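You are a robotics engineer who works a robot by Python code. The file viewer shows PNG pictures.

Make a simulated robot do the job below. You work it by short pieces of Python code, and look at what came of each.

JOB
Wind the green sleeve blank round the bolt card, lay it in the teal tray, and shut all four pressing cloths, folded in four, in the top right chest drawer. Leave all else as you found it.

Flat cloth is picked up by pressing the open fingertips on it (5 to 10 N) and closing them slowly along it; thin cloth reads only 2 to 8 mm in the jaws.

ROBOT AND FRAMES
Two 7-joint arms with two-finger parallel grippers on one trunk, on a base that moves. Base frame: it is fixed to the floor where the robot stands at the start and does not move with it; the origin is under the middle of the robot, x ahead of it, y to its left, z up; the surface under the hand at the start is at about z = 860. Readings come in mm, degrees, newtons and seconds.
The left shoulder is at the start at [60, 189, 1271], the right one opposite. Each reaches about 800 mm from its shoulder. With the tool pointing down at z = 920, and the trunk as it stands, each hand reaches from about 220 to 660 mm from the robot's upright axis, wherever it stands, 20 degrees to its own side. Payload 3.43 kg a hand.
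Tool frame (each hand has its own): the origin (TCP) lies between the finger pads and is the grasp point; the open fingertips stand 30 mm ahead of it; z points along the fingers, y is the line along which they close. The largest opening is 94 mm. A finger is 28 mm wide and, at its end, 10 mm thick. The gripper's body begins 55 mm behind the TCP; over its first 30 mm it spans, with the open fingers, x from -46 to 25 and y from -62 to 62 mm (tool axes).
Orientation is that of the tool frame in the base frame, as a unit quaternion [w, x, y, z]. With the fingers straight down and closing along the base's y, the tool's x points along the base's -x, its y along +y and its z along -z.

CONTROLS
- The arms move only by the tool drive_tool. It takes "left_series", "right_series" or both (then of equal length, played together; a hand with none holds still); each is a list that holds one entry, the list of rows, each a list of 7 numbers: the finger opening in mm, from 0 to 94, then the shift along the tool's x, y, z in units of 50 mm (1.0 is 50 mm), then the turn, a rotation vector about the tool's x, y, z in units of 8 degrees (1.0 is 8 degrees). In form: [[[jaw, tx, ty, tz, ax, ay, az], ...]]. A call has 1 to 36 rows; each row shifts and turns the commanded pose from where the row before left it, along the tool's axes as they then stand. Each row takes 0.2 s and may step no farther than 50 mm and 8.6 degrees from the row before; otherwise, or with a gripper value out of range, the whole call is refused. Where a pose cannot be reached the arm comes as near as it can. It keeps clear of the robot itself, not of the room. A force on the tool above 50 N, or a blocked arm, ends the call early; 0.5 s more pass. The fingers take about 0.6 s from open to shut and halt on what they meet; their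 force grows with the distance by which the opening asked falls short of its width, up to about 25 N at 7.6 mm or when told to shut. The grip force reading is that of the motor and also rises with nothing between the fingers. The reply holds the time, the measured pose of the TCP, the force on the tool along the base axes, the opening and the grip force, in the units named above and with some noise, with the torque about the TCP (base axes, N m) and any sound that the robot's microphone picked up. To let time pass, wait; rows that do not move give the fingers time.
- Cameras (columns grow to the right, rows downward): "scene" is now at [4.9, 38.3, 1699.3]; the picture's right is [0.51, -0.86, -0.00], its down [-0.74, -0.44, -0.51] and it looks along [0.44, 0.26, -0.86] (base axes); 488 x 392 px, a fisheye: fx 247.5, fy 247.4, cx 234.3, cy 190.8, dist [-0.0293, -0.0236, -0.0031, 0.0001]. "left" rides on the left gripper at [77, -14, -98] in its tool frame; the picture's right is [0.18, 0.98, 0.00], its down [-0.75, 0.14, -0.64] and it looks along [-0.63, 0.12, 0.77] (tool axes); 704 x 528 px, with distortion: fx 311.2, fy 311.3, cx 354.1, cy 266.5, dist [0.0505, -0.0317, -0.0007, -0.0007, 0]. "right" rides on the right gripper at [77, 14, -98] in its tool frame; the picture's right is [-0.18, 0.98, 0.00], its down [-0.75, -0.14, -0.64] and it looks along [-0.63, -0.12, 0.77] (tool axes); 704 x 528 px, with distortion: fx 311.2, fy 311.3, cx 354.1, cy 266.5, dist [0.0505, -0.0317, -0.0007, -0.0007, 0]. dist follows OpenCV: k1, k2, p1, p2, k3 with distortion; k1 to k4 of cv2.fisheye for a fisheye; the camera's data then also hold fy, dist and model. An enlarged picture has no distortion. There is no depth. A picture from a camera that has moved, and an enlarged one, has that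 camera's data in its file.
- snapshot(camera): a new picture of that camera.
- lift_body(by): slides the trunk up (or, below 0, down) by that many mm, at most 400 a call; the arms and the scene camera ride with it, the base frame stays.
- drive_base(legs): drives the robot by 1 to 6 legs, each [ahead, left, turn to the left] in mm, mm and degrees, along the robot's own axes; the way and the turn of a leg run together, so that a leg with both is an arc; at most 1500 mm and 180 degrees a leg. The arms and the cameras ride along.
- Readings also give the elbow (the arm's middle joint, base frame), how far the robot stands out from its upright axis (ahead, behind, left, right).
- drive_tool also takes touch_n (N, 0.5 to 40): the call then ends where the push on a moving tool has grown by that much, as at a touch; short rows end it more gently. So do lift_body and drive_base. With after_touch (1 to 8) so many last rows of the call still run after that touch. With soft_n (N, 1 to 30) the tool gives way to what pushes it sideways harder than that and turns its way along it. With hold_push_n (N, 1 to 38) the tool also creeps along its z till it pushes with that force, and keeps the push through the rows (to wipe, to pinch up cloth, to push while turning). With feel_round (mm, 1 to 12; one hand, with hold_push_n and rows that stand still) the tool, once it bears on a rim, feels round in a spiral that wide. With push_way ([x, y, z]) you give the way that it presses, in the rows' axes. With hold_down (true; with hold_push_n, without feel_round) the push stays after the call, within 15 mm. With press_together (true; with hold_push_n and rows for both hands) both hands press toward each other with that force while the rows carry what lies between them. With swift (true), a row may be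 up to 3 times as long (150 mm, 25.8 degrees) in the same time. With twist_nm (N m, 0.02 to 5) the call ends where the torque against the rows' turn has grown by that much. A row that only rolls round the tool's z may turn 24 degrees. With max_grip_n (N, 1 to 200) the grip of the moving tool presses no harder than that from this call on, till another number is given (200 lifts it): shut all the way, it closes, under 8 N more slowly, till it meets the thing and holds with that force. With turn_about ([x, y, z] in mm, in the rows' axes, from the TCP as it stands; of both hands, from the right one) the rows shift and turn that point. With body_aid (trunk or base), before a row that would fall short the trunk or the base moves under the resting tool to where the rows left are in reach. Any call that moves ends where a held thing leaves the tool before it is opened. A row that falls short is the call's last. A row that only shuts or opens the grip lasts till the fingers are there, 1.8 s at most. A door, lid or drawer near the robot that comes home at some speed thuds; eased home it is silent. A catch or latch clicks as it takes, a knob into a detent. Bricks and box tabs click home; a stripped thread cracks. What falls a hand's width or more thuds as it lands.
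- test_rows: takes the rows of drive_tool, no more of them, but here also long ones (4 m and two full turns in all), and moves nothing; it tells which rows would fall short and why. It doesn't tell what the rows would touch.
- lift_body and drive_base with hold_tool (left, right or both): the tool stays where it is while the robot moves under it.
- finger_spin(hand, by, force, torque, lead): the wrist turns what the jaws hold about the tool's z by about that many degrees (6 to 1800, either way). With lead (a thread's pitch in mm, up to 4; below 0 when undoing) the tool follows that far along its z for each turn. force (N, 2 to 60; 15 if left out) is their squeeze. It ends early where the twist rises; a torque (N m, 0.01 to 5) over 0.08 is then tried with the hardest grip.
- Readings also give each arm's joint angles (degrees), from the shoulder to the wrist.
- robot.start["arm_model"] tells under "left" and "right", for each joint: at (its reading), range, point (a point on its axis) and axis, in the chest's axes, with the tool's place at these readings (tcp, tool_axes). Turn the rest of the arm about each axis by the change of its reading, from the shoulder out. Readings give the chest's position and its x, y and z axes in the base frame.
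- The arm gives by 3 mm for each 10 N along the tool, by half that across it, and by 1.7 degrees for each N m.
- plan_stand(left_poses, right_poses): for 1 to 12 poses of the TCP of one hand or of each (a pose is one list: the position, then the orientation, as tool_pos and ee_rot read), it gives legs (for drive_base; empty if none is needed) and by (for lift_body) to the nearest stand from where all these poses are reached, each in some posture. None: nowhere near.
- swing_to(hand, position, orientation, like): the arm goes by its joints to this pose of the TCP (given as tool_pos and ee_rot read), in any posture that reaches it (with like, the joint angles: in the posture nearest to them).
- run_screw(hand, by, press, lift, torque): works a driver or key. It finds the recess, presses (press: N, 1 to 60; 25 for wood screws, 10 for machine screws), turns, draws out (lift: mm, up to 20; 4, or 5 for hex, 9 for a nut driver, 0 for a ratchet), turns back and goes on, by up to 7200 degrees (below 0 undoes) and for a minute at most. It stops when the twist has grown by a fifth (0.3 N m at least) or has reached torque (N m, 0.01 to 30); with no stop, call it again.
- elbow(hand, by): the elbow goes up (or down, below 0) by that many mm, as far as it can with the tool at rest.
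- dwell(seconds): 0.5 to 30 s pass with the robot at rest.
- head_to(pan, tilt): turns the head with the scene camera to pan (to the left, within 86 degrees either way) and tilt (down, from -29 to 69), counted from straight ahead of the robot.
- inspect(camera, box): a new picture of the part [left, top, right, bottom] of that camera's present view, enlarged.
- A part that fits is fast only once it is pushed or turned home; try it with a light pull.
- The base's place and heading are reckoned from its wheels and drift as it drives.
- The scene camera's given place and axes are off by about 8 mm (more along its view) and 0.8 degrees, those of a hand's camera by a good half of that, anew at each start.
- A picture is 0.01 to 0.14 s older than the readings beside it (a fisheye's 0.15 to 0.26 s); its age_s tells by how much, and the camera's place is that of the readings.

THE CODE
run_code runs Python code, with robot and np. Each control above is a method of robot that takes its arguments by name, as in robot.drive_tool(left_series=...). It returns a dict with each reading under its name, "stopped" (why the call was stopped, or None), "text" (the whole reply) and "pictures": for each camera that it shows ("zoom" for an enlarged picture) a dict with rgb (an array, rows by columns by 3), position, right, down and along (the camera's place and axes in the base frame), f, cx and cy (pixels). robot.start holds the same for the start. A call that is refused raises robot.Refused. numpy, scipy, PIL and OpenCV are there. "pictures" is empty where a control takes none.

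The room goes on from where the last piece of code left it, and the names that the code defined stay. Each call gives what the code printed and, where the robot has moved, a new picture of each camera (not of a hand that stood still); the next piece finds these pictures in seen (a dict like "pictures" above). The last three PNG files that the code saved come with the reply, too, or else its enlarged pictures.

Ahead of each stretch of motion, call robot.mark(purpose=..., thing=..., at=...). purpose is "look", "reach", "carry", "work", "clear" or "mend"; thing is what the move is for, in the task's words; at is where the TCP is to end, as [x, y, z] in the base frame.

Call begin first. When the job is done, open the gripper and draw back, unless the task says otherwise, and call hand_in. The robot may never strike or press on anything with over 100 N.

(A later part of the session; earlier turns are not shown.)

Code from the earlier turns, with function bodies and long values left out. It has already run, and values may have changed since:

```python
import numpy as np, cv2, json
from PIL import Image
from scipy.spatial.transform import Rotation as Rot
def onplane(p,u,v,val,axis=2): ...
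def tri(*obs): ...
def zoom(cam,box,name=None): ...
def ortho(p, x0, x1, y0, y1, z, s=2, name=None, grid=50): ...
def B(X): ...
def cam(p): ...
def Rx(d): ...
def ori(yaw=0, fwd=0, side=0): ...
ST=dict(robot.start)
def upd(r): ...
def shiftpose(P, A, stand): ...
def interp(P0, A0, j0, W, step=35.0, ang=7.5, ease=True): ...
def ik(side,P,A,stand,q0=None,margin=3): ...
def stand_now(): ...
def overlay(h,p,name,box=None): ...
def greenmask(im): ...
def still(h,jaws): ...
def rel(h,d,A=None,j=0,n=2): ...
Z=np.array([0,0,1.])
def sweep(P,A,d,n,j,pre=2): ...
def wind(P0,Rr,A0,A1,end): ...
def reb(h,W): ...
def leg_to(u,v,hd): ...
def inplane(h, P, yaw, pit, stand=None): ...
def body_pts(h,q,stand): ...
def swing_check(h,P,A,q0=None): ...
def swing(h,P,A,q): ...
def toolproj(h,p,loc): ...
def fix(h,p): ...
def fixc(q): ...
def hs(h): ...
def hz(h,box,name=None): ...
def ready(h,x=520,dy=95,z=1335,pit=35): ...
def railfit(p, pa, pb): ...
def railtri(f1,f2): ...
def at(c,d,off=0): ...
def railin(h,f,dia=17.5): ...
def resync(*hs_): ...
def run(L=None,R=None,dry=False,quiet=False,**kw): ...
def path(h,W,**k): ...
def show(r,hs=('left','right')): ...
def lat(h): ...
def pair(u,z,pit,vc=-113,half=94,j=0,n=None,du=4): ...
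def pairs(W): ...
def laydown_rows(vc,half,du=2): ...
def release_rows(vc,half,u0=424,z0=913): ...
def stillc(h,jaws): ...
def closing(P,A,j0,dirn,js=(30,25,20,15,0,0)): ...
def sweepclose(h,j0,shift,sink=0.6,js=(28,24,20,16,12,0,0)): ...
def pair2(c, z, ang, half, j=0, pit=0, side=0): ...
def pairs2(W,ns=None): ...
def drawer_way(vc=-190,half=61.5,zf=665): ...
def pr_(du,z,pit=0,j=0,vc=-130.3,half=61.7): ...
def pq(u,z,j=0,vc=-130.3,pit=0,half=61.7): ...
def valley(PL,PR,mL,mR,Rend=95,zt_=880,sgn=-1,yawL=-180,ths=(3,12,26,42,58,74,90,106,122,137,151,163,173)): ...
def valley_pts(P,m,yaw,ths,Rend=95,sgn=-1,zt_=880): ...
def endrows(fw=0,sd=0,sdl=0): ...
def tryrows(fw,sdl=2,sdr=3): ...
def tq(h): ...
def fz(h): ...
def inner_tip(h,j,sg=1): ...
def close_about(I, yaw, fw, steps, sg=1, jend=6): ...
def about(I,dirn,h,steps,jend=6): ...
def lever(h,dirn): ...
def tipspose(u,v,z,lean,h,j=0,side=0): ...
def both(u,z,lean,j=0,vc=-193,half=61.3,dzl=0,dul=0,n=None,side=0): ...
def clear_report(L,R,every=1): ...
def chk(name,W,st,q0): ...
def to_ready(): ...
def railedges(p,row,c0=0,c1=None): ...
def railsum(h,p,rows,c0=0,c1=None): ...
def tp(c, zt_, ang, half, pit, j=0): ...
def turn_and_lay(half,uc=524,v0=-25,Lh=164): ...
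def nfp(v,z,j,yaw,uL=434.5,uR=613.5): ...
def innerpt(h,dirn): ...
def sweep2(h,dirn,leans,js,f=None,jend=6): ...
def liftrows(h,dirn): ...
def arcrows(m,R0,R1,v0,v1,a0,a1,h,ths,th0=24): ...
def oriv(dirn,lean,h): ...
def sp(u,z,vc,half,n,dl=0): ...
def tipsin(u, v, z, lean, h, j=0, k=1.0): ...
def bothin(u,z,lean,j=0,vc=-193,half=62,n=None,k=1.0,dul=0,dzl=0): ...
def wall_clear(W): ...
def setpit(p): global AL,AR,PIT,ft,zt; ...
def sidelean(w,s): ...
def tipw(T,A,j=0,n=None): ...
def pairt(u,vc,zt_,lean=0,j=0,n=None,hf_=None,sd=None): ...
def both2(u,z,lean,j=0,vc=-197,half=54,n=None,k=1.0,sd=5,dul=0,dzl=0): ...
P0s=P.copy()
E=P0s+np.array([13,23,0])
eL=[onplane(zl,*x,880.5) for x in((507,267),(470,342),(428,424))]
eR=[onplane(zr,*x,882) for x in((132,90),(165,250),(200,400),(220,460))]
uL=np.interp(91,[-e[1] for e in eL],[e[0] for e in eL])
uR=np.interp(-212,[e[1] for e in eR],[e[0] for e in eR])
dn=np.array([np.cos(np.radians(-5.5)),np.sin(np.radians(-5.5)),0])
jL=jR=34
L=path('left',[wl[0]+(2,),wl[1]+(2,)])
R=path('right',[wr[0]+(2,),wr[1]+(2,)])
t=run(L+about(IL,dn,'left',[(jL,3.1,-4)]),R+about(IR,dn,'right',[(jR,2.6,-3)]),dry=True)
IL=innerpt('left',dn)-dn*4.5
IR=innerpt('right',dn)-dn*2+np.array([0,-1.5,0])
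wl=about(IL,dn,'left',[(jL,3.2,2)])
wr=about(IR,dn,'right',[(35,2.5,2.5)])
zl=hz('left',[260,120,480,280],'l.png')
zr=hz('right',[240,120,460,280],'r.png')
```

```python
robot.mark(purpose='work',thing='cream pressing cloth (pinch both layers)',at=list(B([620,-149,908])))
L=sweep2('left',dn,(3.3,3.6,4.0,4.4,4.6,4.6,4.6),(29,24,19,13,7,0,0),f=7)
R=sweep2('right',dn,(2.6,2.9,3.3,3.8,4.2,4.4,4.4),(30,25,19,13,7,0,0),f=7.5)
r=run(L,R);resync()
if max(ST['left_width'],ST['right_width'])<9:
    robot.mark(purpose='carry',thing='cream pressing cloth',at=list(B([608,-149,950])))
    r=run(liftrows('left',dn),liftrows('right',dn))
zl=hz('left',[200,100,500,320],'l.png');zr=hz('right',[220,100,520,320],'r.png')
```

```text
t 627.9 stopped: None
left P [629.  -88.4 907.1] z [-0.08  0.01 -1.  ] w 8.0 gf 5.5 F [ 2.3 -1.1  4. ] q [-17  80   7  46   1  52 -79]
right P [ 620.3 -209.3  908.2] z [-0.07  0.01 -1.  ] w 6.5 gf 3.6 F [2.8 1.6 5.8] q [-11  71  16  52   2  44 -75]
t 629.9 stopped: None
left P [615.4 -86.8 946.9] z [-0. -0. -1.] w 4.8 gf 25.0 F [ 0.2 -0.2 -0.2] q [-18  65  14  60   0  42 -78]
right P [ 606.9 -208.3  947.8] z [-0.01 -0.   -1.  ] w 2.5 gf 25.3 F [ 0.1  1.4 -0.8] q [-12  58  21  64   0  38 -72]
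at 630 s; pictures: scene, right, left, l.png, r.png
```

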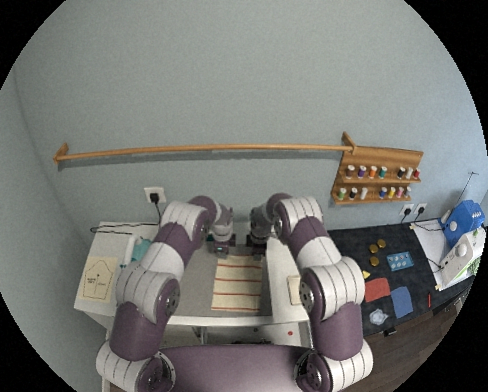

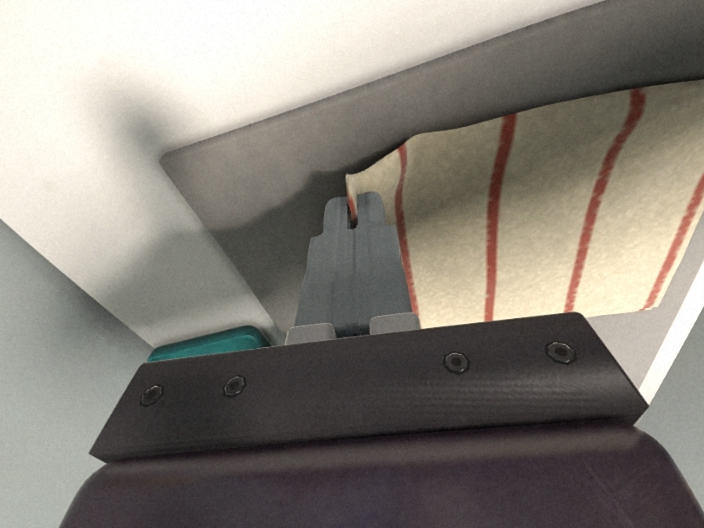

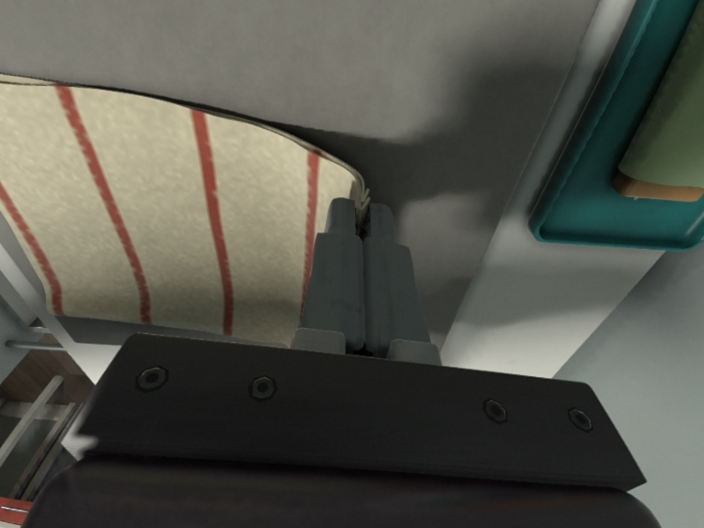

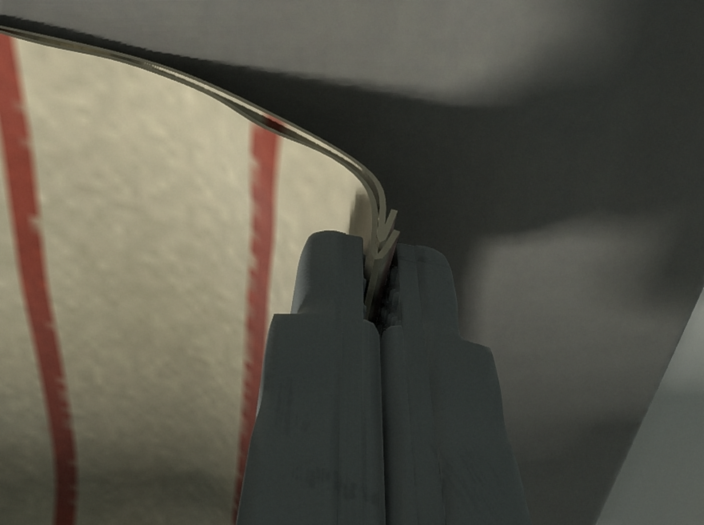

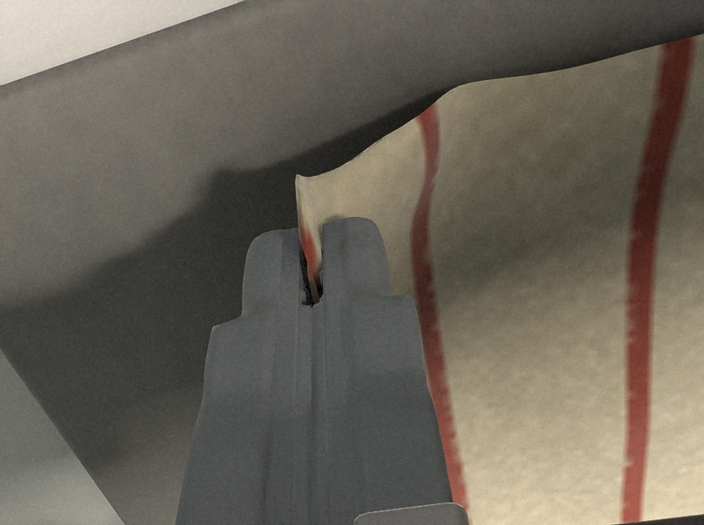

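```python
hf=61.2;SD=1
robot.mark(purpose='carry',thing='cream pressing cloth',at=list(B([228,-190,1160])))
a,b=pairt(592,-147,960,n=2);a=(a[0]+np.array([2.5,0,0]),)+a[1:];b=(b[0]-np.array([2.5,0,0]),)+b[1:]
W=[(a,b),pairt(562,-145,1022,n=2),pairt(533,-143,1082,n=2),pairt(512,-141,1132,n=3)]
L,R=pairs(W)
t=run(L,R,dry=True)
if 'every row' in t:
    r=run(L,R)
    if min(ST['left_width'],ST['right_width'])>1.5: zs=cam(zoom('scene',[185,200,295,310],'z1.png'))
```

```text
9 rows: every row is in reach
t 633.0 stopped: None
left P [ 511.2  -78.3 1162.5] z [-0.   -0.01 -1.  ] w 4.8 gf 25.3 F [ 0.1 -0.6 -0.2] q [-21  21  17  93   1  49 -70]
right P [ 510.9 -202.3 1162.4] z [ 0.    0.02 -1.  ] w 2.5 gf 24.7 F [-0.3  1.4 -0.2] q [-15  16  22  94   1  48 -76]
at 634 s; pictures: scene, right, left, z1.png
```

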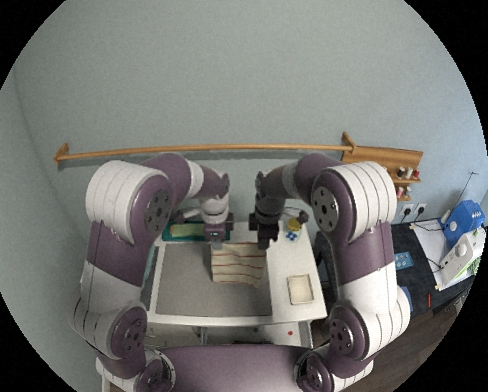

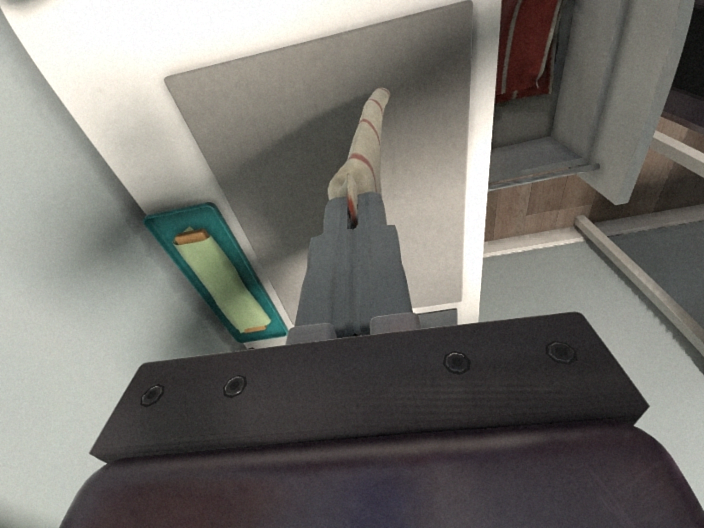

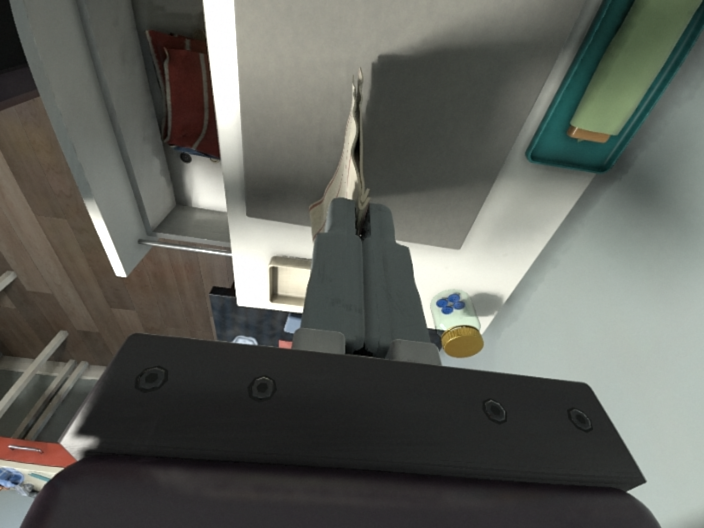

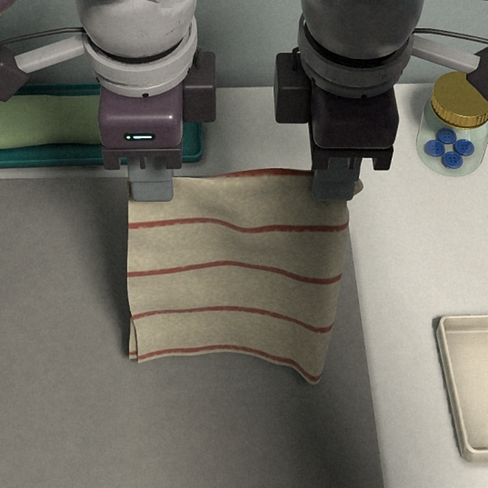

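```python
r=upd(robot.drive_base(legs=[leg_to(-215,-166,0)]));resync();show(r);print(stand_now())
zs=cam(zoom('scene',[200,235,275,300],'z1.png'))
pl0=hs('left');pr0=hs('right')
zl=hz('left',[270,0,430,120],'l.png')
a=ortho(pl0,100,420,-450,50,875,1.5);b=ortho(pr0,100,420,-450,50,875,1.5);c=ortho(pl0,100,420,-450,50,690,1.5);d=ortho(pr0,100,420,-450,50,690,1.5)
Image.fromarray(np.vstack([np.hstack([a,b]),np.hstack([c,d])])).save('o.png')
```

```text
t 637.5 stopped: None
left P [ 224.1 -128.2 1162.6] z [-0.   -0.01 -1.  ] w 4.8 gf 25.5 F [ 0.2 -0.1 -0.2] q [-21  21  17  93   1  49 -70]
right P [ 223.9 -252.5 1162.5] z [-0.    0.02 -1.  ] w 2.5 gf 24.7 F [-0.3  1.3 -0.6] q [-15  16  22  94   1  48 -76]
(np.float64(-220.0), np.float64(-167.7), np.float64(-0.4), 1268.5)
at 640 s; pictures: scene, right, left, z1.png, l.png, o.png
```

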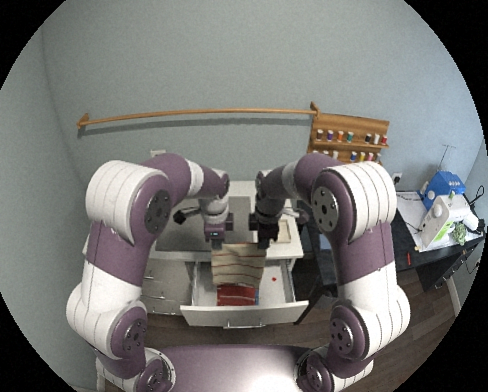

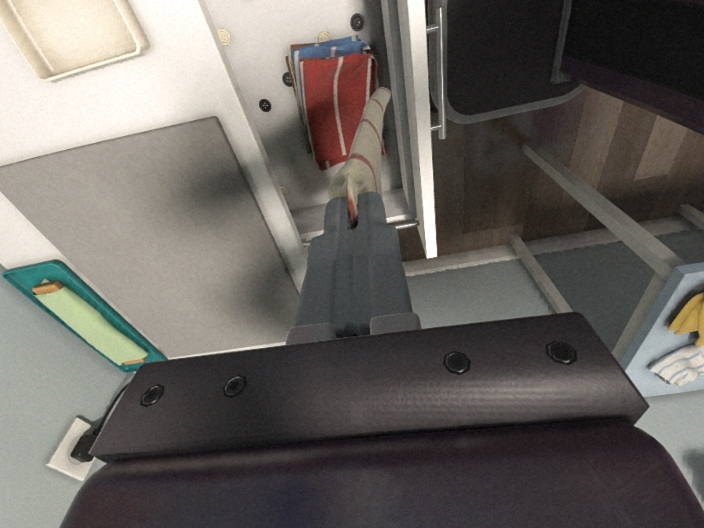

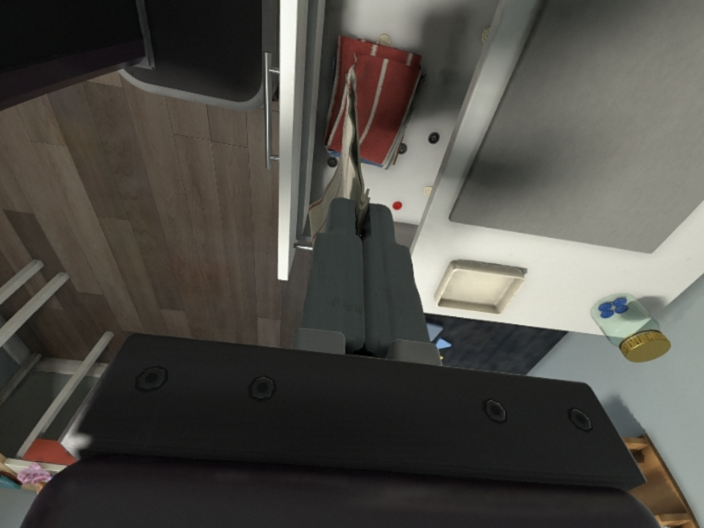

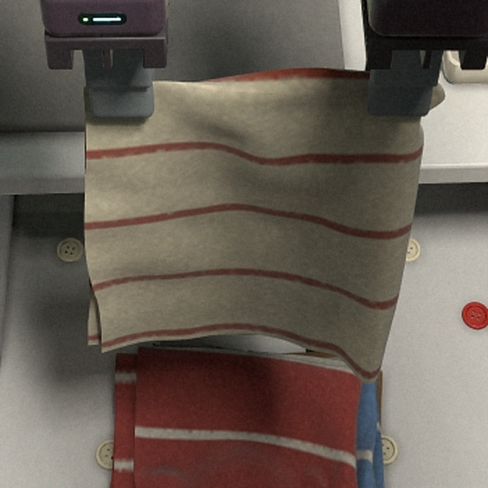

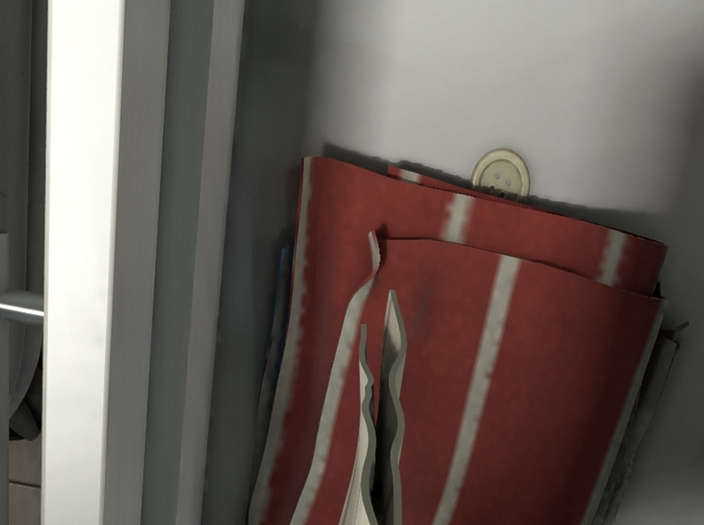

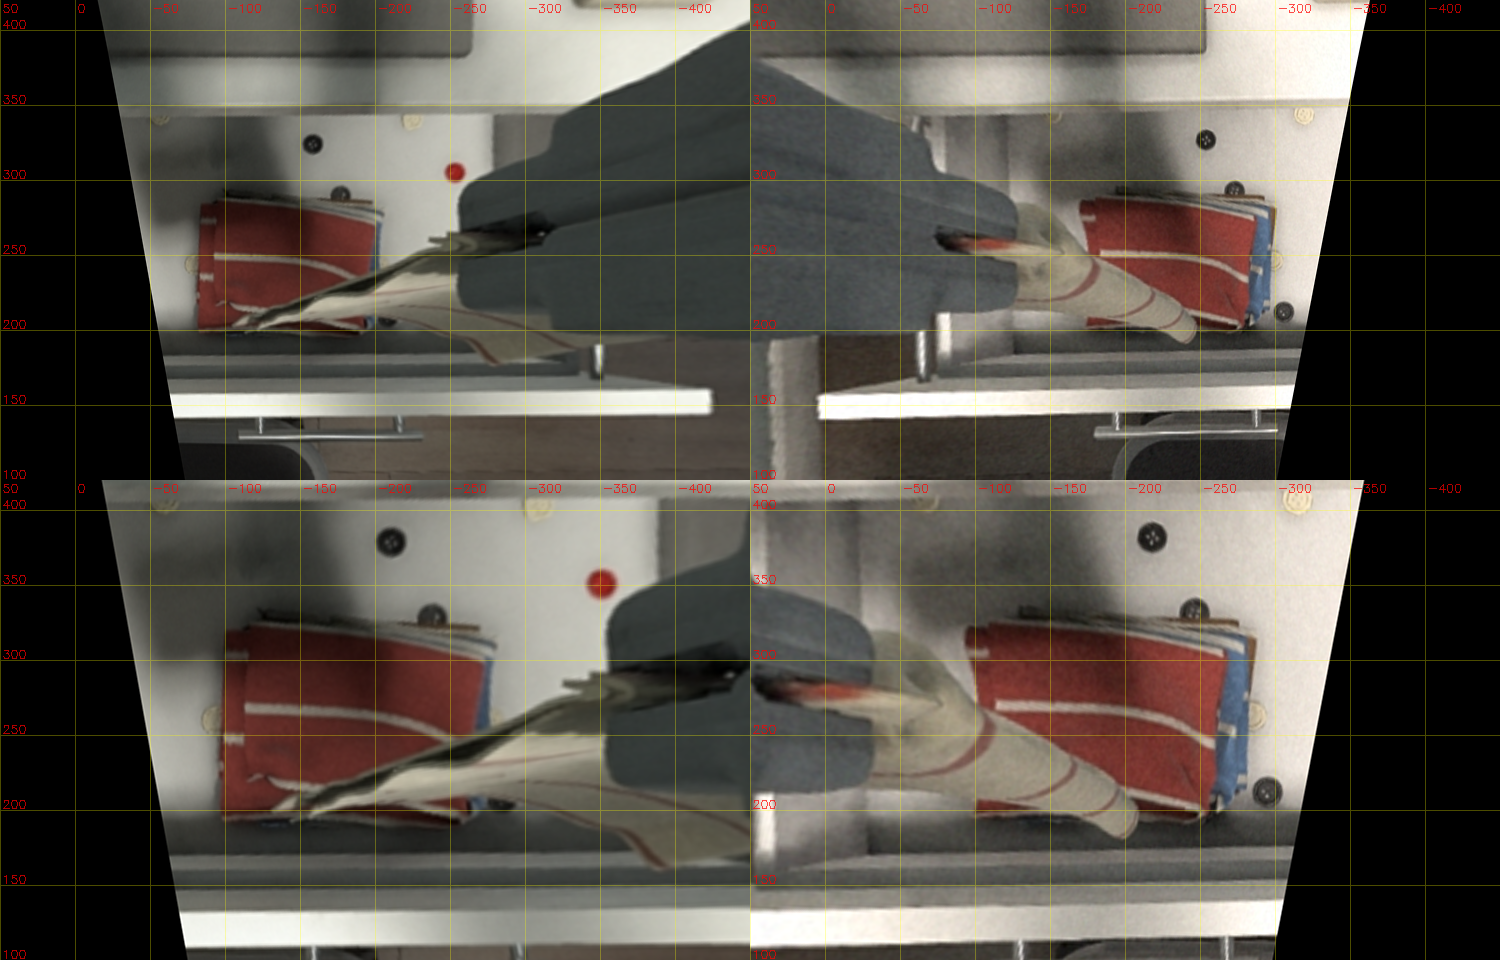

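```python
print('L top',tri((zs,102,352),(zl,363,325)),'L bot',tri((zs,89,345),(zl,392,291)),'R',tri((zs,370,382),(pr0,385,89)))
print('mid',onplane(zs,235,335,912).round())
print('stack: stripe hem',tri((pl0,384,59),(pr0,345,162)),'stripe crest',tri((pl0,357,157),(pr0,343,57)),'spine crest',tri((pl0,386,163),(pr0,303,61)),'spine hem',tri((pl0,421,70),(pr0,319,165)))
EDGE=350
VC=-197;HF=61.5
W=[both2(232,1062,0,vc=VC,half=HF,n=2,sd=1),both2(229,985,0,vc=VC,half=HF,n=3,sd=1),both2(213,938,0,vc=VC,half=HF,n=2,sd=0),both2(214,909,0,vc=VC,half=HF,n=2,sd=0),both2(238,881,4,vc=VC,half=HF,n=2,sd=0),both2(278,843,10,vc=VC,half=HF,n=3,sd=0),both2(319,806,16,vc=VC,half=HF,n=3,sd=0)]
L,R=pairs(W);t=run(L,R,dry=True);clear_report(L,R)
```

```text
L top (array([ 215.6, -103.9,  899.5]), [5.1, 5.1]) L bot (array([220.8, -96.3, 897.6]), [5.4, 5.4]) R (array([ 193.9, -251. ,  903.9]), [0.5, 0.5])
mid [ 217. -176.  912.]
stack: stripe hem (array([ 265.7, -110.9,  717.9]), [2.6, 2.6]) stripe crest (array([ 245.2, -260.2,  709.4]), [5.6, 5.6]) spine crest (array([ 303.1, -265.4,  699.1]), [2.9, 2.9]) spine hem (array([ 317.3, -114.4,  718.9]), [2.3, 2.3])
17 rows: every row is in reach
left clear panel,top,rails [ 83.  23. 999.] q [-21  25  19  92   1  44 -70] [-22  47  29  84   0  21 -68] [-18  71  25  61   1   6 -73] J6 min 6
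right clear panel,top,rails [ 83.  24. 999.] q [-14  21  24  92   1  43 -77] [-15  42  35  84   0  19 -75] [-12  68  31  61   0   5 -78] J6 min 5
at 641 s; pictures: scene
```

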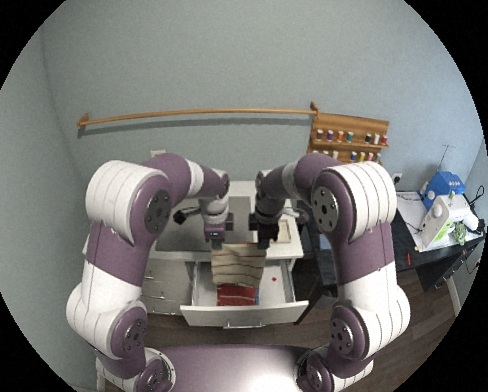

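```python
W=[both2(234,1062,0,vc=VC,half=HF,n=2,sd=1,dul=-3),both2(232,985,0,vc=VC,half=HF,n=3,sd=1,dul=-7),both2(218,940,0,vc=VC,half=HF,n=2,sd=0,dul=-8),both2(219,912,0,vc=VC,half=HF,n=2,sd=0,dul=-8),both2(241,883,4,vc=VC,half=HF,n=2,sd=0,dul=-5),both2(280,845,10,vc=VC,half=HF,n=3,sd=0,dul=-2),both2(322,808,16,vc=VC,half=HF,n=3,sd=0)]
L,R=pairs(W);t=run(L,R,dry=True);clear_report(L,R)
robot.mark(purpose='work',thing='cream pressing cloth (second fold, in the drawer)',at=list(B([314,-197,837])))
if 'every row' in t:
    r=run(L,R)
    zs=cam(zoom('scene',[195,255,285,325],'z1.png'))
    pl0=hs('left');pr0=hs('right')
    a=ortho(pl0,160,380,-320,-60,697,2.5,grid=25);b=ortho(pr0,160,380,-320,-60,697,2.5,grid=25)
    Image.fromarray(np.hstack([a,b])).save('o.png')
```

```text
17 rows: every row is in reach
left clear panel,top,rails [ 83.  22. 999.] q [-21  25  19  92   1  44 -70] [-22  46  29  85   0  20 -67] [-17  71  25  61   1   7 -73] J6 min 7
right clear panel,top,rails [ 87.  22. 999.] q [-14  21  24  92   1  43 -77] [-15  43  34  84   0  20 -75] [-12  68  30  61   0   5 -78] J6 min 5
t 644.9 stopped: None
left P [ 314.9 -132.9  836.1] z [ 0.26 -0.08 -0.96] w 4.5 gf 24.8 F [ 0.3 -2.6  0.1] q [-18  70  26  61   0   7 -72]
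right P [ 315.  -259.3  836.5] z [ 0.27  0.05 -0.96] w 2.5 gf 25.1 F [-0.6  1.8 -0.3] q [-12  66  31  62  -2   4 -77]
at 645 s; pictures: scene, right, left, z1.png, o.png
```

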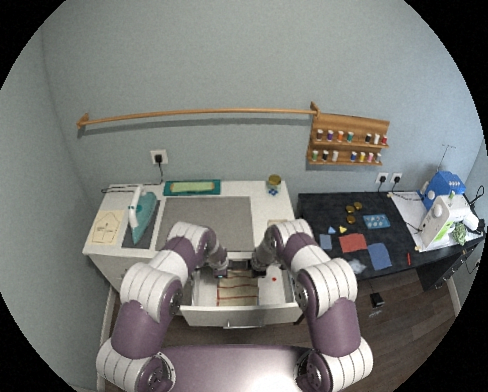

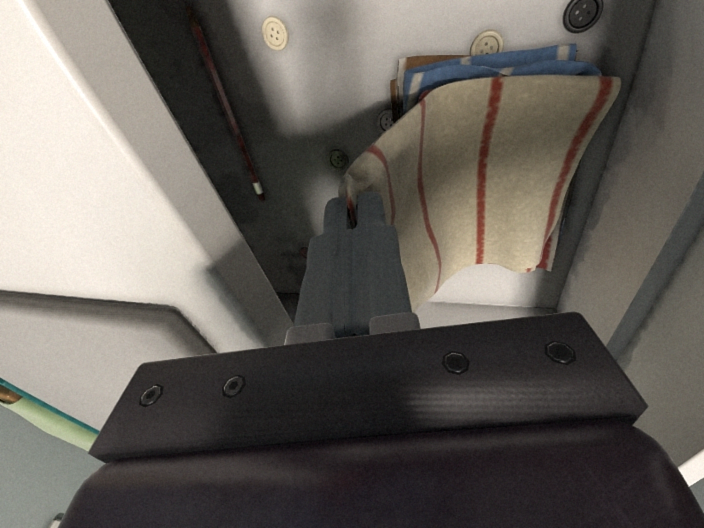

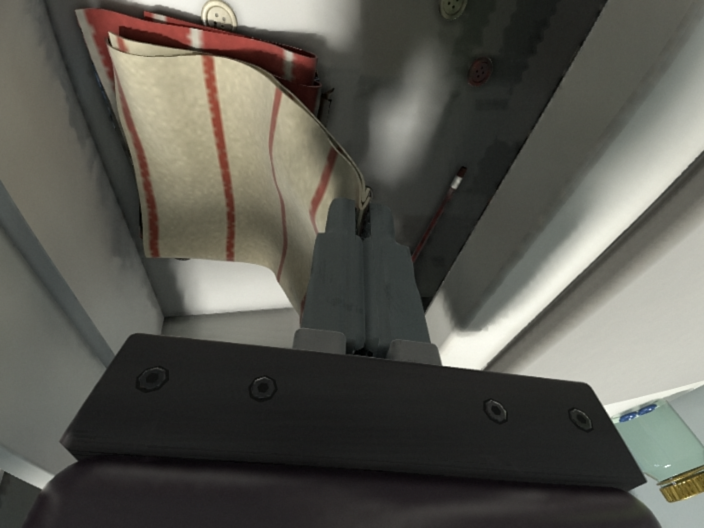

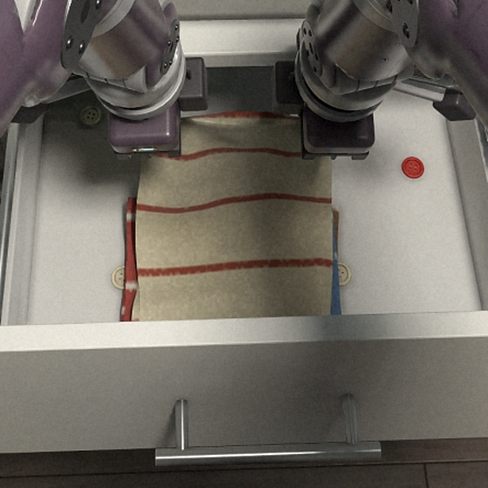

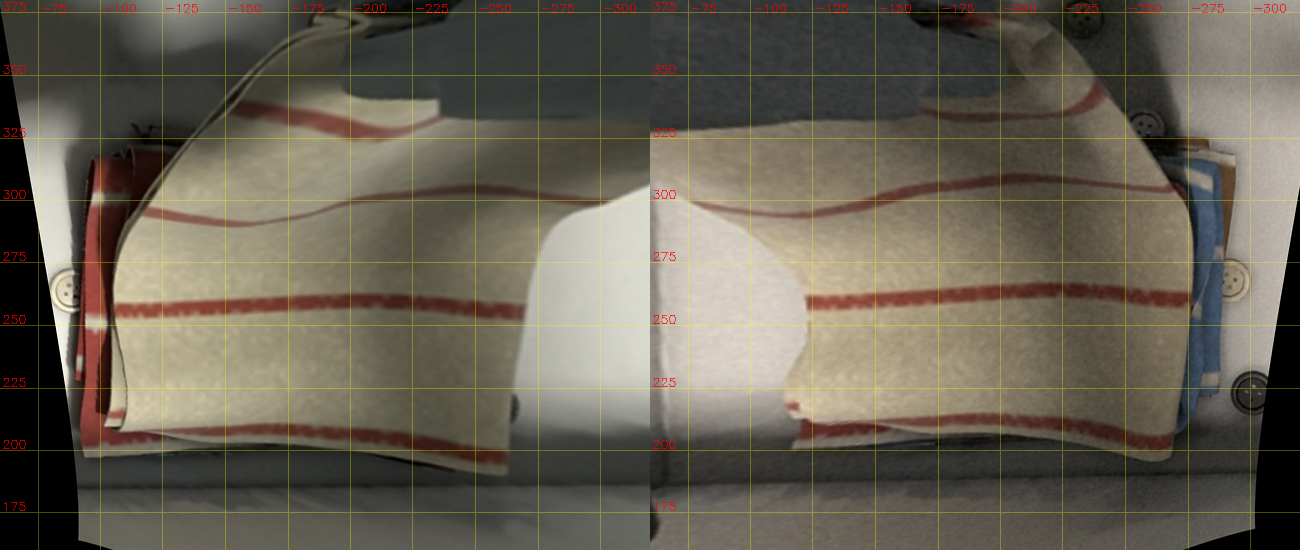

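```python
zl=hz('left',[60,0,220,120],'l.png');zr=hz('right',[480,200,600,290],'r.png')
print('stripe2 hem',tri((pl0,207,55),(pr0,480,264)),'stripe2 crest',tri((pl0,230,261),(pr0,497,77)))
print('crest corner',tri((pl0,145,256),(pr0,620,78)))
print('stripe3 hem',tri((pl0,279,88),(pr0,437,290)),'stripe3 crest',tri((pl0,277,277),(pr0,423,98)))
```

```text
stripe2 hem (array([ 255.7, -109. ,  683.6]), [0.9, 0.9]) stripe2 crest (array([ 257.5, -274.7,  692.2]), [2.6, 2.6])
crest corner (array([ 191.5, -265.4,  691.7]), [3.4, 3.4])
stripe3 hem (array([ 294.1, -109.5,  721.8]), [0.5, 0.5]) stripe3 crest (array([ 299.2, -275.5,  715.2]), [2.6, 2.6])
at 645 s; pictures: l.png, r.png
```

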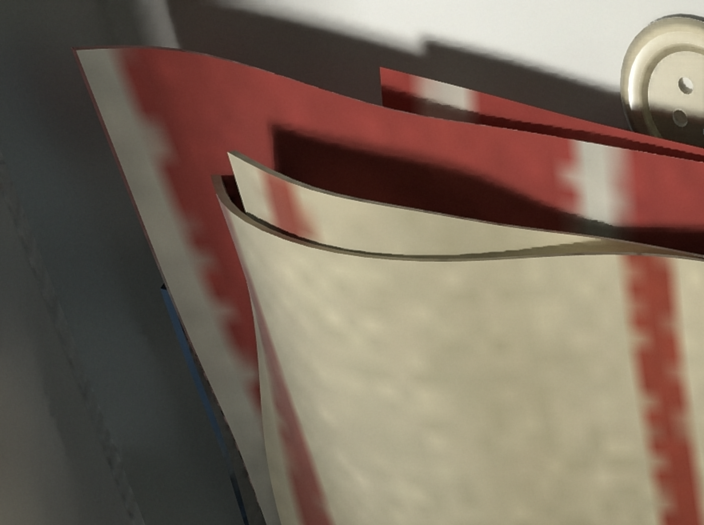

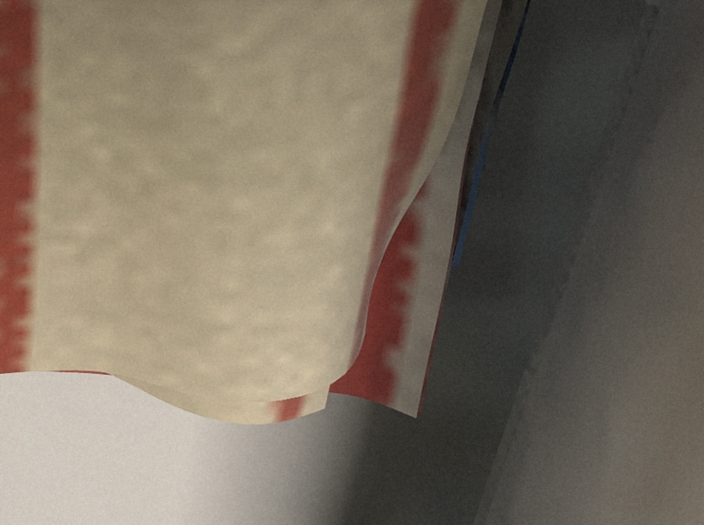

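```python
kw=dict(half=61.0,sd=0)
W=[both2(309,795,15,vc=-196,n=1,**kw),both2(293,787,12,vc=-195,n=1,**kw),both2(273,775,8,vc=-194,n=2,dul=1,**kw),both2(254,757,3,vc=-193,n=2,dul=2,**kw),both2(239,733,-2,vc=-193,n=2,dul=3,**kw),both2(231,711,-6,vc=-193,n=2,dul=4,k=0.7,**kw)]
L,R=pairs(W);t=run(L,R,dry=True);clear_report(L,R);print(wall_clear(L),wall_clear(R))
```

```text
10 rows: every row is in reach
left clear panel,top,rails [ 26.  14. 109.] q [-18  72  26  61   1   6 -72] [-20  79  23  57   0  18 -70] [-20  95  15  44   1  32 -70] J6 min 6
right clear panel,top,rails [ 22.  15. 115.] q [-12  69  31  61   0   5 -78] [-14  75  29  58   0  15 -76] [-15  90  21  46   1  29 -76] J6 min 5
39.0 38.8
at 645 s; pictures: scene
```

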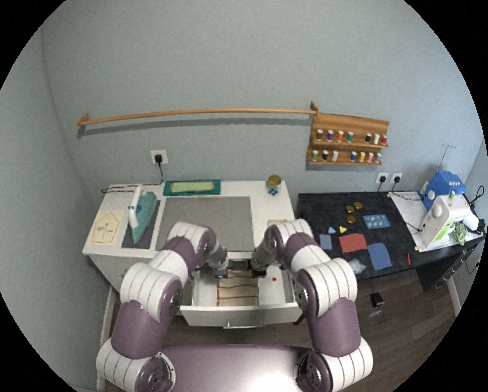

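```python
robot.mark(purpose='work',thing='cream pressing cloth (second fold, in the drawer)',at=list(B([236,-193,741])))
r=run(L,R)
pl0=hs('left');pr0=hs('right')
a=ortho(pl0,160,380,-320,-60,697,2.5,grid=25);b=ortho(pr0,160,380,-320,-60,697,2.5,grid=25)
Image.fromarray(np.hstack([a,b])).save('o.png')
```

```text
t 648.5 stopped: None
left P [ 239.5 -132.7  740. ] z [-0.1   0.03 -0.99] w 4.5 gf 25.7 F [-0.4 -0.4  0.2] q [-21  94  15  44   1  32 -70]
right P [ 236.3 -253.3  740.5] z [-0.1  -0.02 -1.  ] w 2.5 gf 25.3 F [ 0.1  1.6 -0.5] q [-15  89  22  48   1  28 -76]
at 648 s; pictures: scene, right, left, o.png
```

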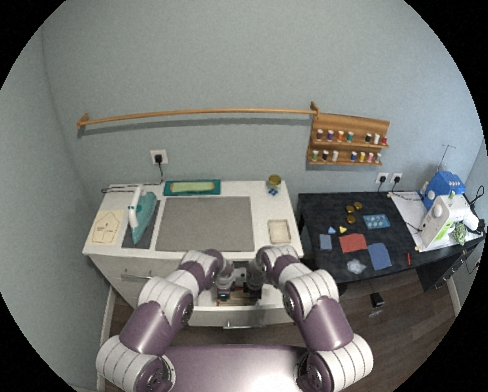

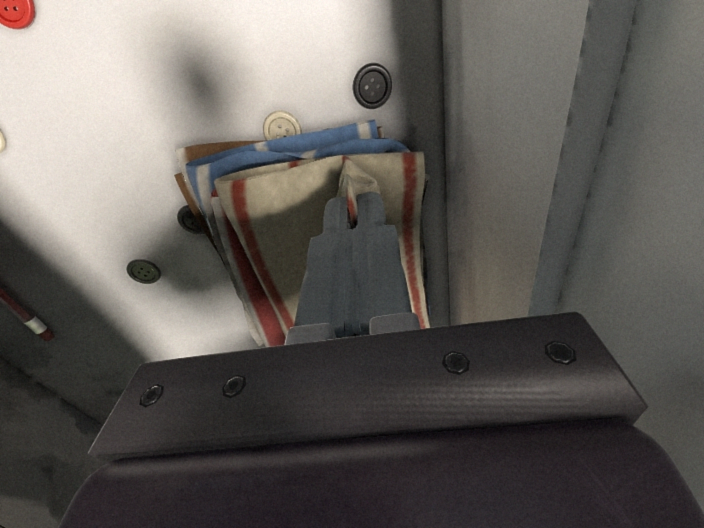

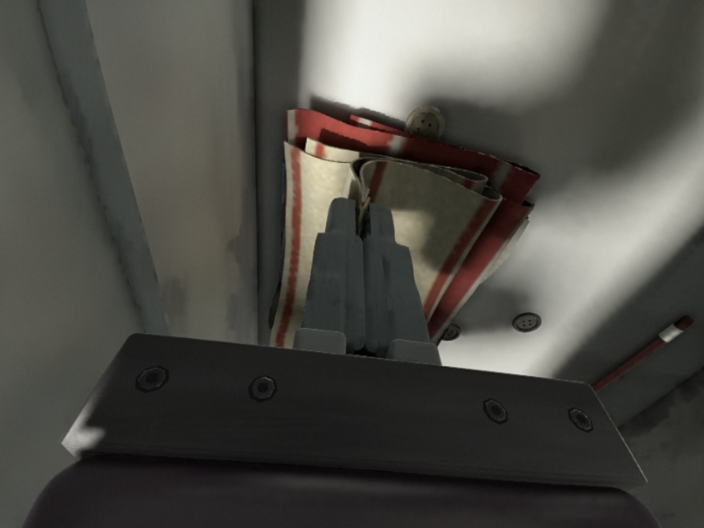

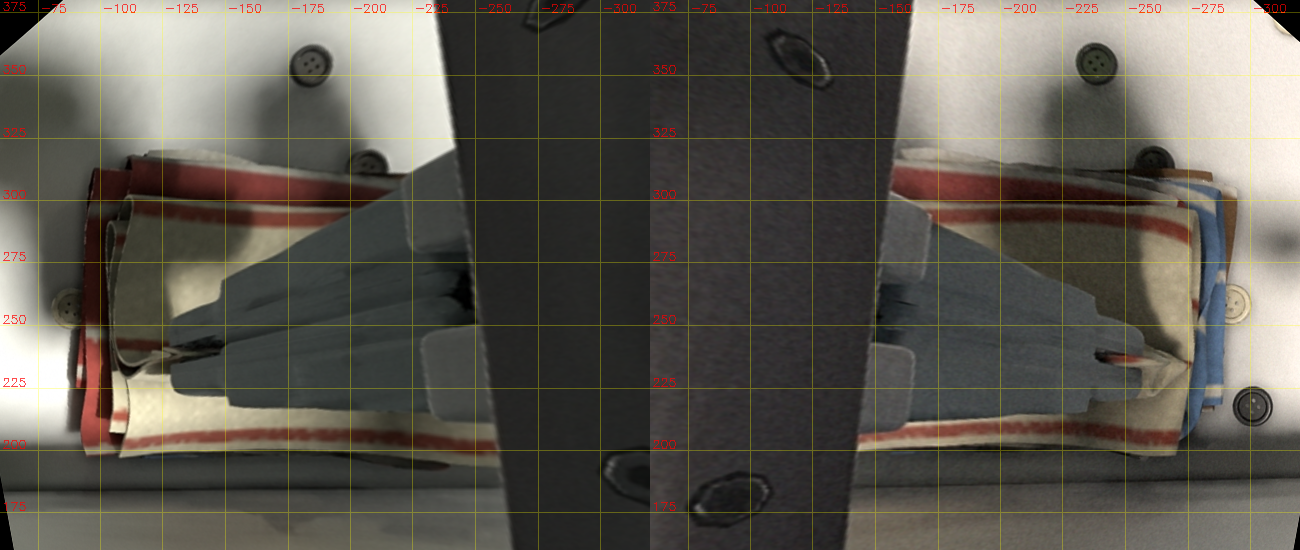

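```python
kw=dict(vc=-193,half=61,k=0.4,sd=1,n=1)
W=[both2(224,705,-8.5,0,dul=2,**kw),both2(220,700.5,-10.5,0,dul=1,**kw),both2(219,698,-11,12,**kw),both2(217,697,-12,20,**kw),both2(215,698,-12.5,22,**kw),both2(215,718,-11.5,22,**kw),both2(227,750,-8,24,**kw),both2(241,790,-3,27,**kw),both2(248,830,0,30,**kw)]
L,R=pairs(W);t=run(L,R,dry=True);clear_report(L,R);print(wall_clear(L),wall_clear(R))
print('surface',tri((pl0,287,142),(pr0,429,327)),tri((pr0,216,181),(pl0,427,333)) if False else '')
```

```text
9 rows: every row is in reach
left clear panel,top,rails [15. 42. 33.] q [-20  97  14  42   5  35 -74] [-20 102  11  38   5  42 -74] [-20  65  25  69   3  21 -73] J6 min 21
right clear panel,top,rails [15. 42. 38.] q [-14  93  19  44   4  32 -80] [-14  97  16  41   4  39 -80] [-14  62  29  69   3  20 -79] J6 min 20
17.7 17.8
surface (array([ 194. , -115.1,  675. ]), [0.8, 0.8])
at 648 s; pictures: scene
```

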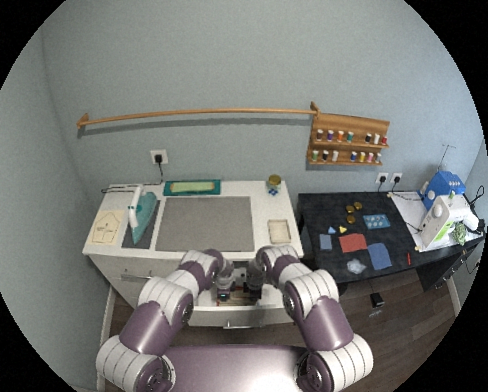

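```python
W=[both2(224,705,-8.5,0,dul=2,dzl=-3,**kw),both2(220,700,-10.5,0,dul=1,dzl=-4,**kw),both2(219,697,-11,12,dzl=-5,**kw),both2(217,696,-12,20,dzl=-5,**kw),both2(215,697,-12.5,22,dzl=-5,**kw),both2(215,718,-11.5,22,dzl=-2,**kw),both2(227,750,-8,24,**kw),both2(241,790,-3,27,**kw),both2(248,830,0,30,**kw)]
L,R=pairs(W);t=run(L,R,dry=True);clear_report(L,R)
robot.mark(purpose='clear',thing='cream pressing cloth',at=list(B([248,-193,860])))
if 'every row' in t:
    r=run(L,R)
    pl0=hs('left');pr0=hs('right')
    a=ortho(pl0,160,380,-320,-60,695,2.5,grid=25);b=ortho(pr0,160,380,-320,-60,695,2.5,grid=25)
    Image.fromarray(np.hstack([a,b])).save('o.png')
    zl=hz('left',[200,20,500,240],'l.png');zr=hz('right',[220,20,520,240],'r.png')
```

```text
9 rows: every row is in reach
left clear panel,top,rails [15. 42. 33.] q [-20  98  14  42   5  35 -74] [-20 104   9  37   5  42 -74] [-20  65  25  69   3  21 -73] J6 min 21
right clear panel,top,rails [15. 42. 38.] q [-14  93  19  44   4  32 -80] [-14  98  16  40   4  39 -80] [-14  62  29  69   3  20 -79] J6 min 20
t 650.8 stopped: None
left P [ 249.4 -131.   859.3] z [-0.   -0.02 -1.  ] w 29.8 gf 0.0 F [ 0.1 -0.2  0. ] q [-20  64  26  69   3  21 -73]
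right P [ 248.  -254.5  859.7] z [-0.    0.02 -1.  ] w 29.8 gf 0.0 F [ 0.2  0.5 -0.5] q [-14  60  31  69   3  19 -79]
at 651 s; pictures: scene, right, left, o.png, l.png, r.png
```

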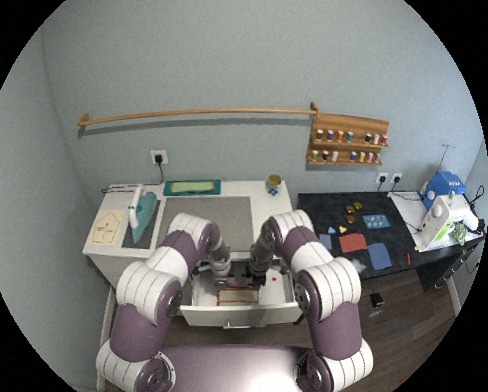

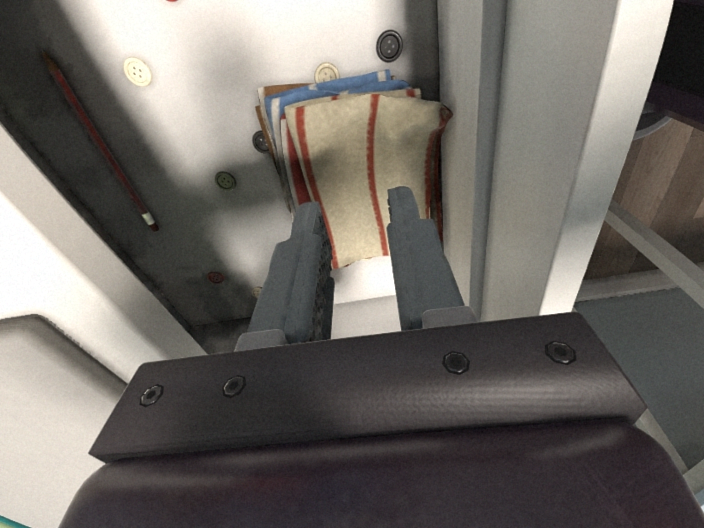

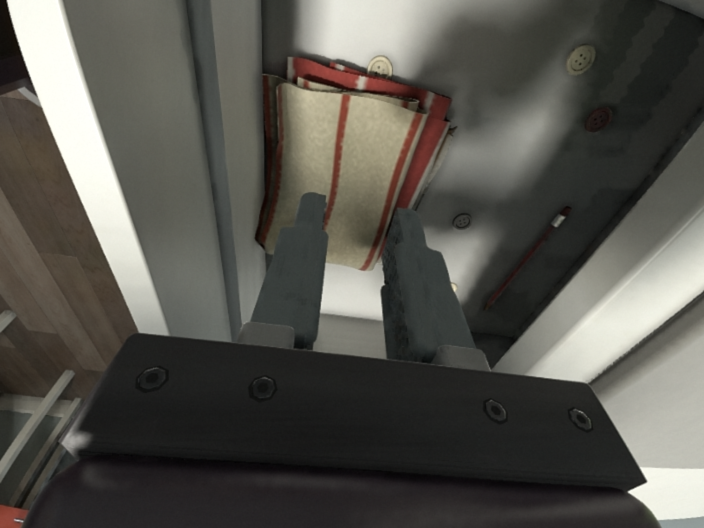

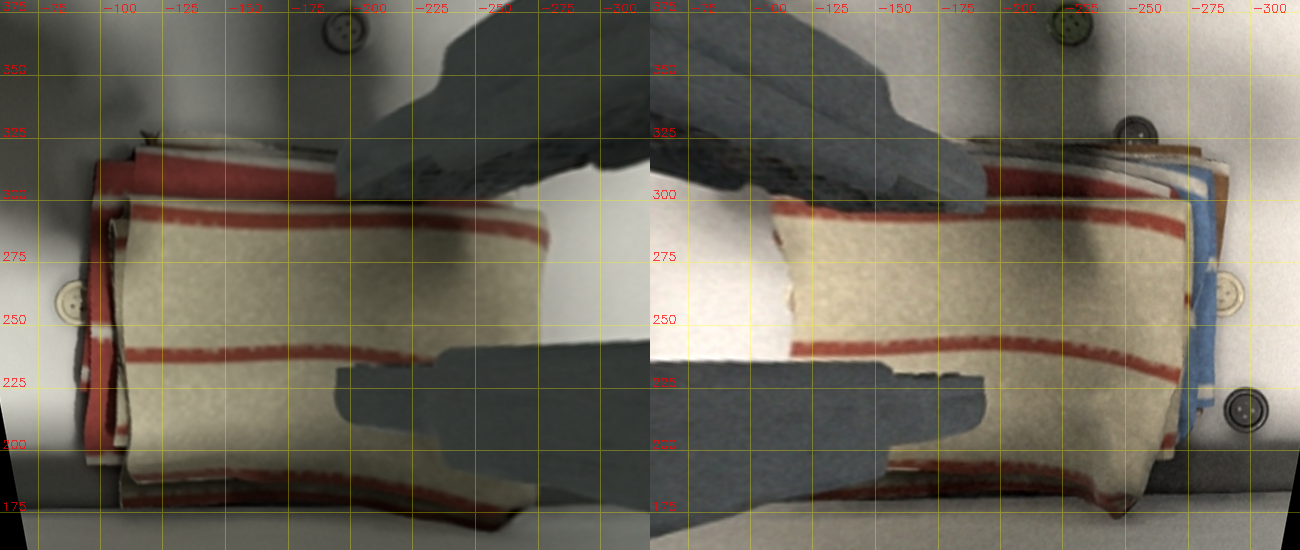

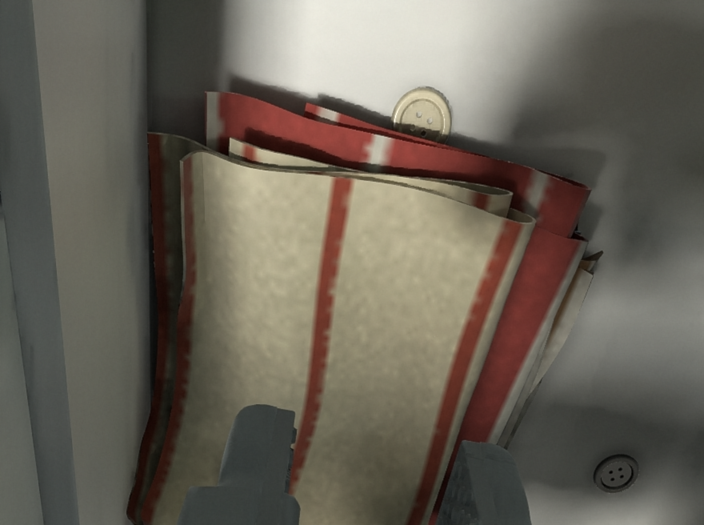

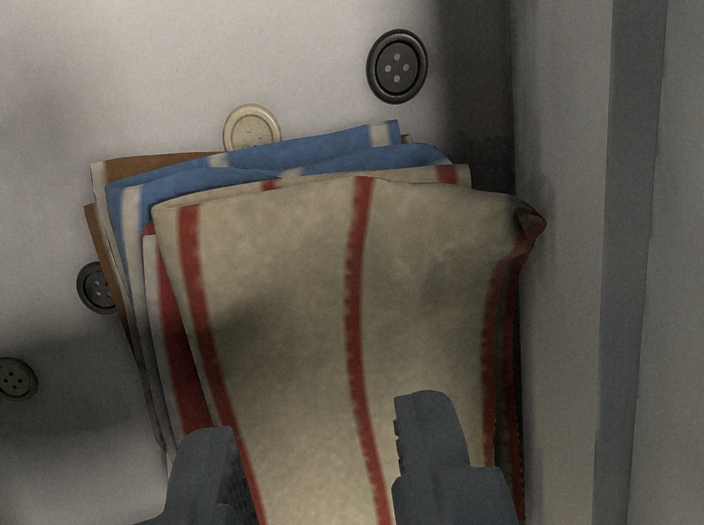

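```python
zs=cam(zoom('scene',[210,300,270,345],'z1.png'))
st=stand_now();print(st)
def hgrip(T,pit,side=0,j=30,ahead=18,n=None):
    A=Rx(0)@ori(90,pit);A=A@Rot.from_rotvec([0,np.radians(side),0]).as_matrix()
    w=(np.array(T,float)-ahead*A[:,2],A,j);return w+(n,) if n else w
for pit,side in((40,-14),(40,-18),(35,-14),(45,-20),(40,0)):
    g=hgrip([103,-218,726],pit,side);print(pit,side,g[1][:,2].round(2))
    R=path('right',[([225,-252,900],ori(90,0),30,2),([130,-245,905],ori(90,-3),30,3),hgrip([84,-232,850],6,side*0.15,n=2),hgrip([76,-228,790],20,side*0.5,n=3),hgrip([85,-224,750],pit-4,side*0.9,n=3),g+(2,)])
    Lp=path('left',[([245,-110,930],ori(-90,0),36,2),([220,0,1040],ori(-90,0),50,6)])
    run(Lp,R,dry=True)
    q=np.array(ST['right_joint angles']);o=[]
    for w in R: q,e,ea=ik('right',w[0],w[1],st,q);o.append(q.round().astype(int).tolist())
    print(o[4::2])
```

```text
(np.float64(-220.0), np.float64(-167.7), np.float64(-0.4), 1268.4)
40 -14 [ 0.62  0.24 -0.74]
15 rows: every row is in reach
[[-21, 40, 43, 92, 7, 8, -77], [-28, 43, 49, 98, 3, -16, -66], [-31, 51, 55, 93, 5, -35, -65], [-34, 61, 60, 84, 8, -51, -65], [-36, 72, 62, 73, 10, -65, -66], [-34, 80, 59, 65, 9, -66, -68]]
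40 -18 [ 0.61  0.31 -0.73]
15 rows: every row is in reach
[[-21, 40, 43, 92, 7, 8, -77], [-28, 44, 47, 99, 1, -17, -64], [-29, 52, 54, 94, 2, -36, -64], [-31, 62, 59, 85, 3, -53, -65], [-31, 74, 61, 74, 3, -68, -67], [-29, 82, 58, 66, 1, -69, -69]]
35 -14 [ 0.56  0.24 -0.79]
15 rows: every row is in reach
[[-21, 40, 43, 92, 7, 8, -77], [-28, 43, 49, 98, 3, -16, -66], [-31, 51, 55, 93, 5, -35, -65], [-33, 60, 59, 85, 6, -49, -65], [-32, 70, 61, 76, 5, -59, -66], [-32, 78, 58, 68, 5, -61, -67]]
45 -20 [ 0.66  0.34 -0.66]
15 rows: every row is in reach
[[-21, 40, 43, 92, 7, 8, -77], [-27, 45, 46, 100, 0, -18, -63], [-29, 52, 53, 94, 1, -37, -63], [-30, 63, 59, 85, 2, -57, -65], [-31, 77, 62, 71, 3, -74, -68], [-29, 86, 58, 63, 1, -75, -71]]
40 0 [ 0.64  0.   -0.77]
15 rows: every row is in reach
[[-21, 40, 43, 92, 7, 8, -77], [-30, 42, 51, 96, 12, -14, -73], [-35, 50, 56, 90, 18, -30, -71], [-42, 59, 59, 82, 25, -43, -70], [-49, 71, 59, 73, 33, -53, -69], [-49, 79, 56, 65, 36, -55, -72]]
at 651 s; pictures: scene, z1.png
```

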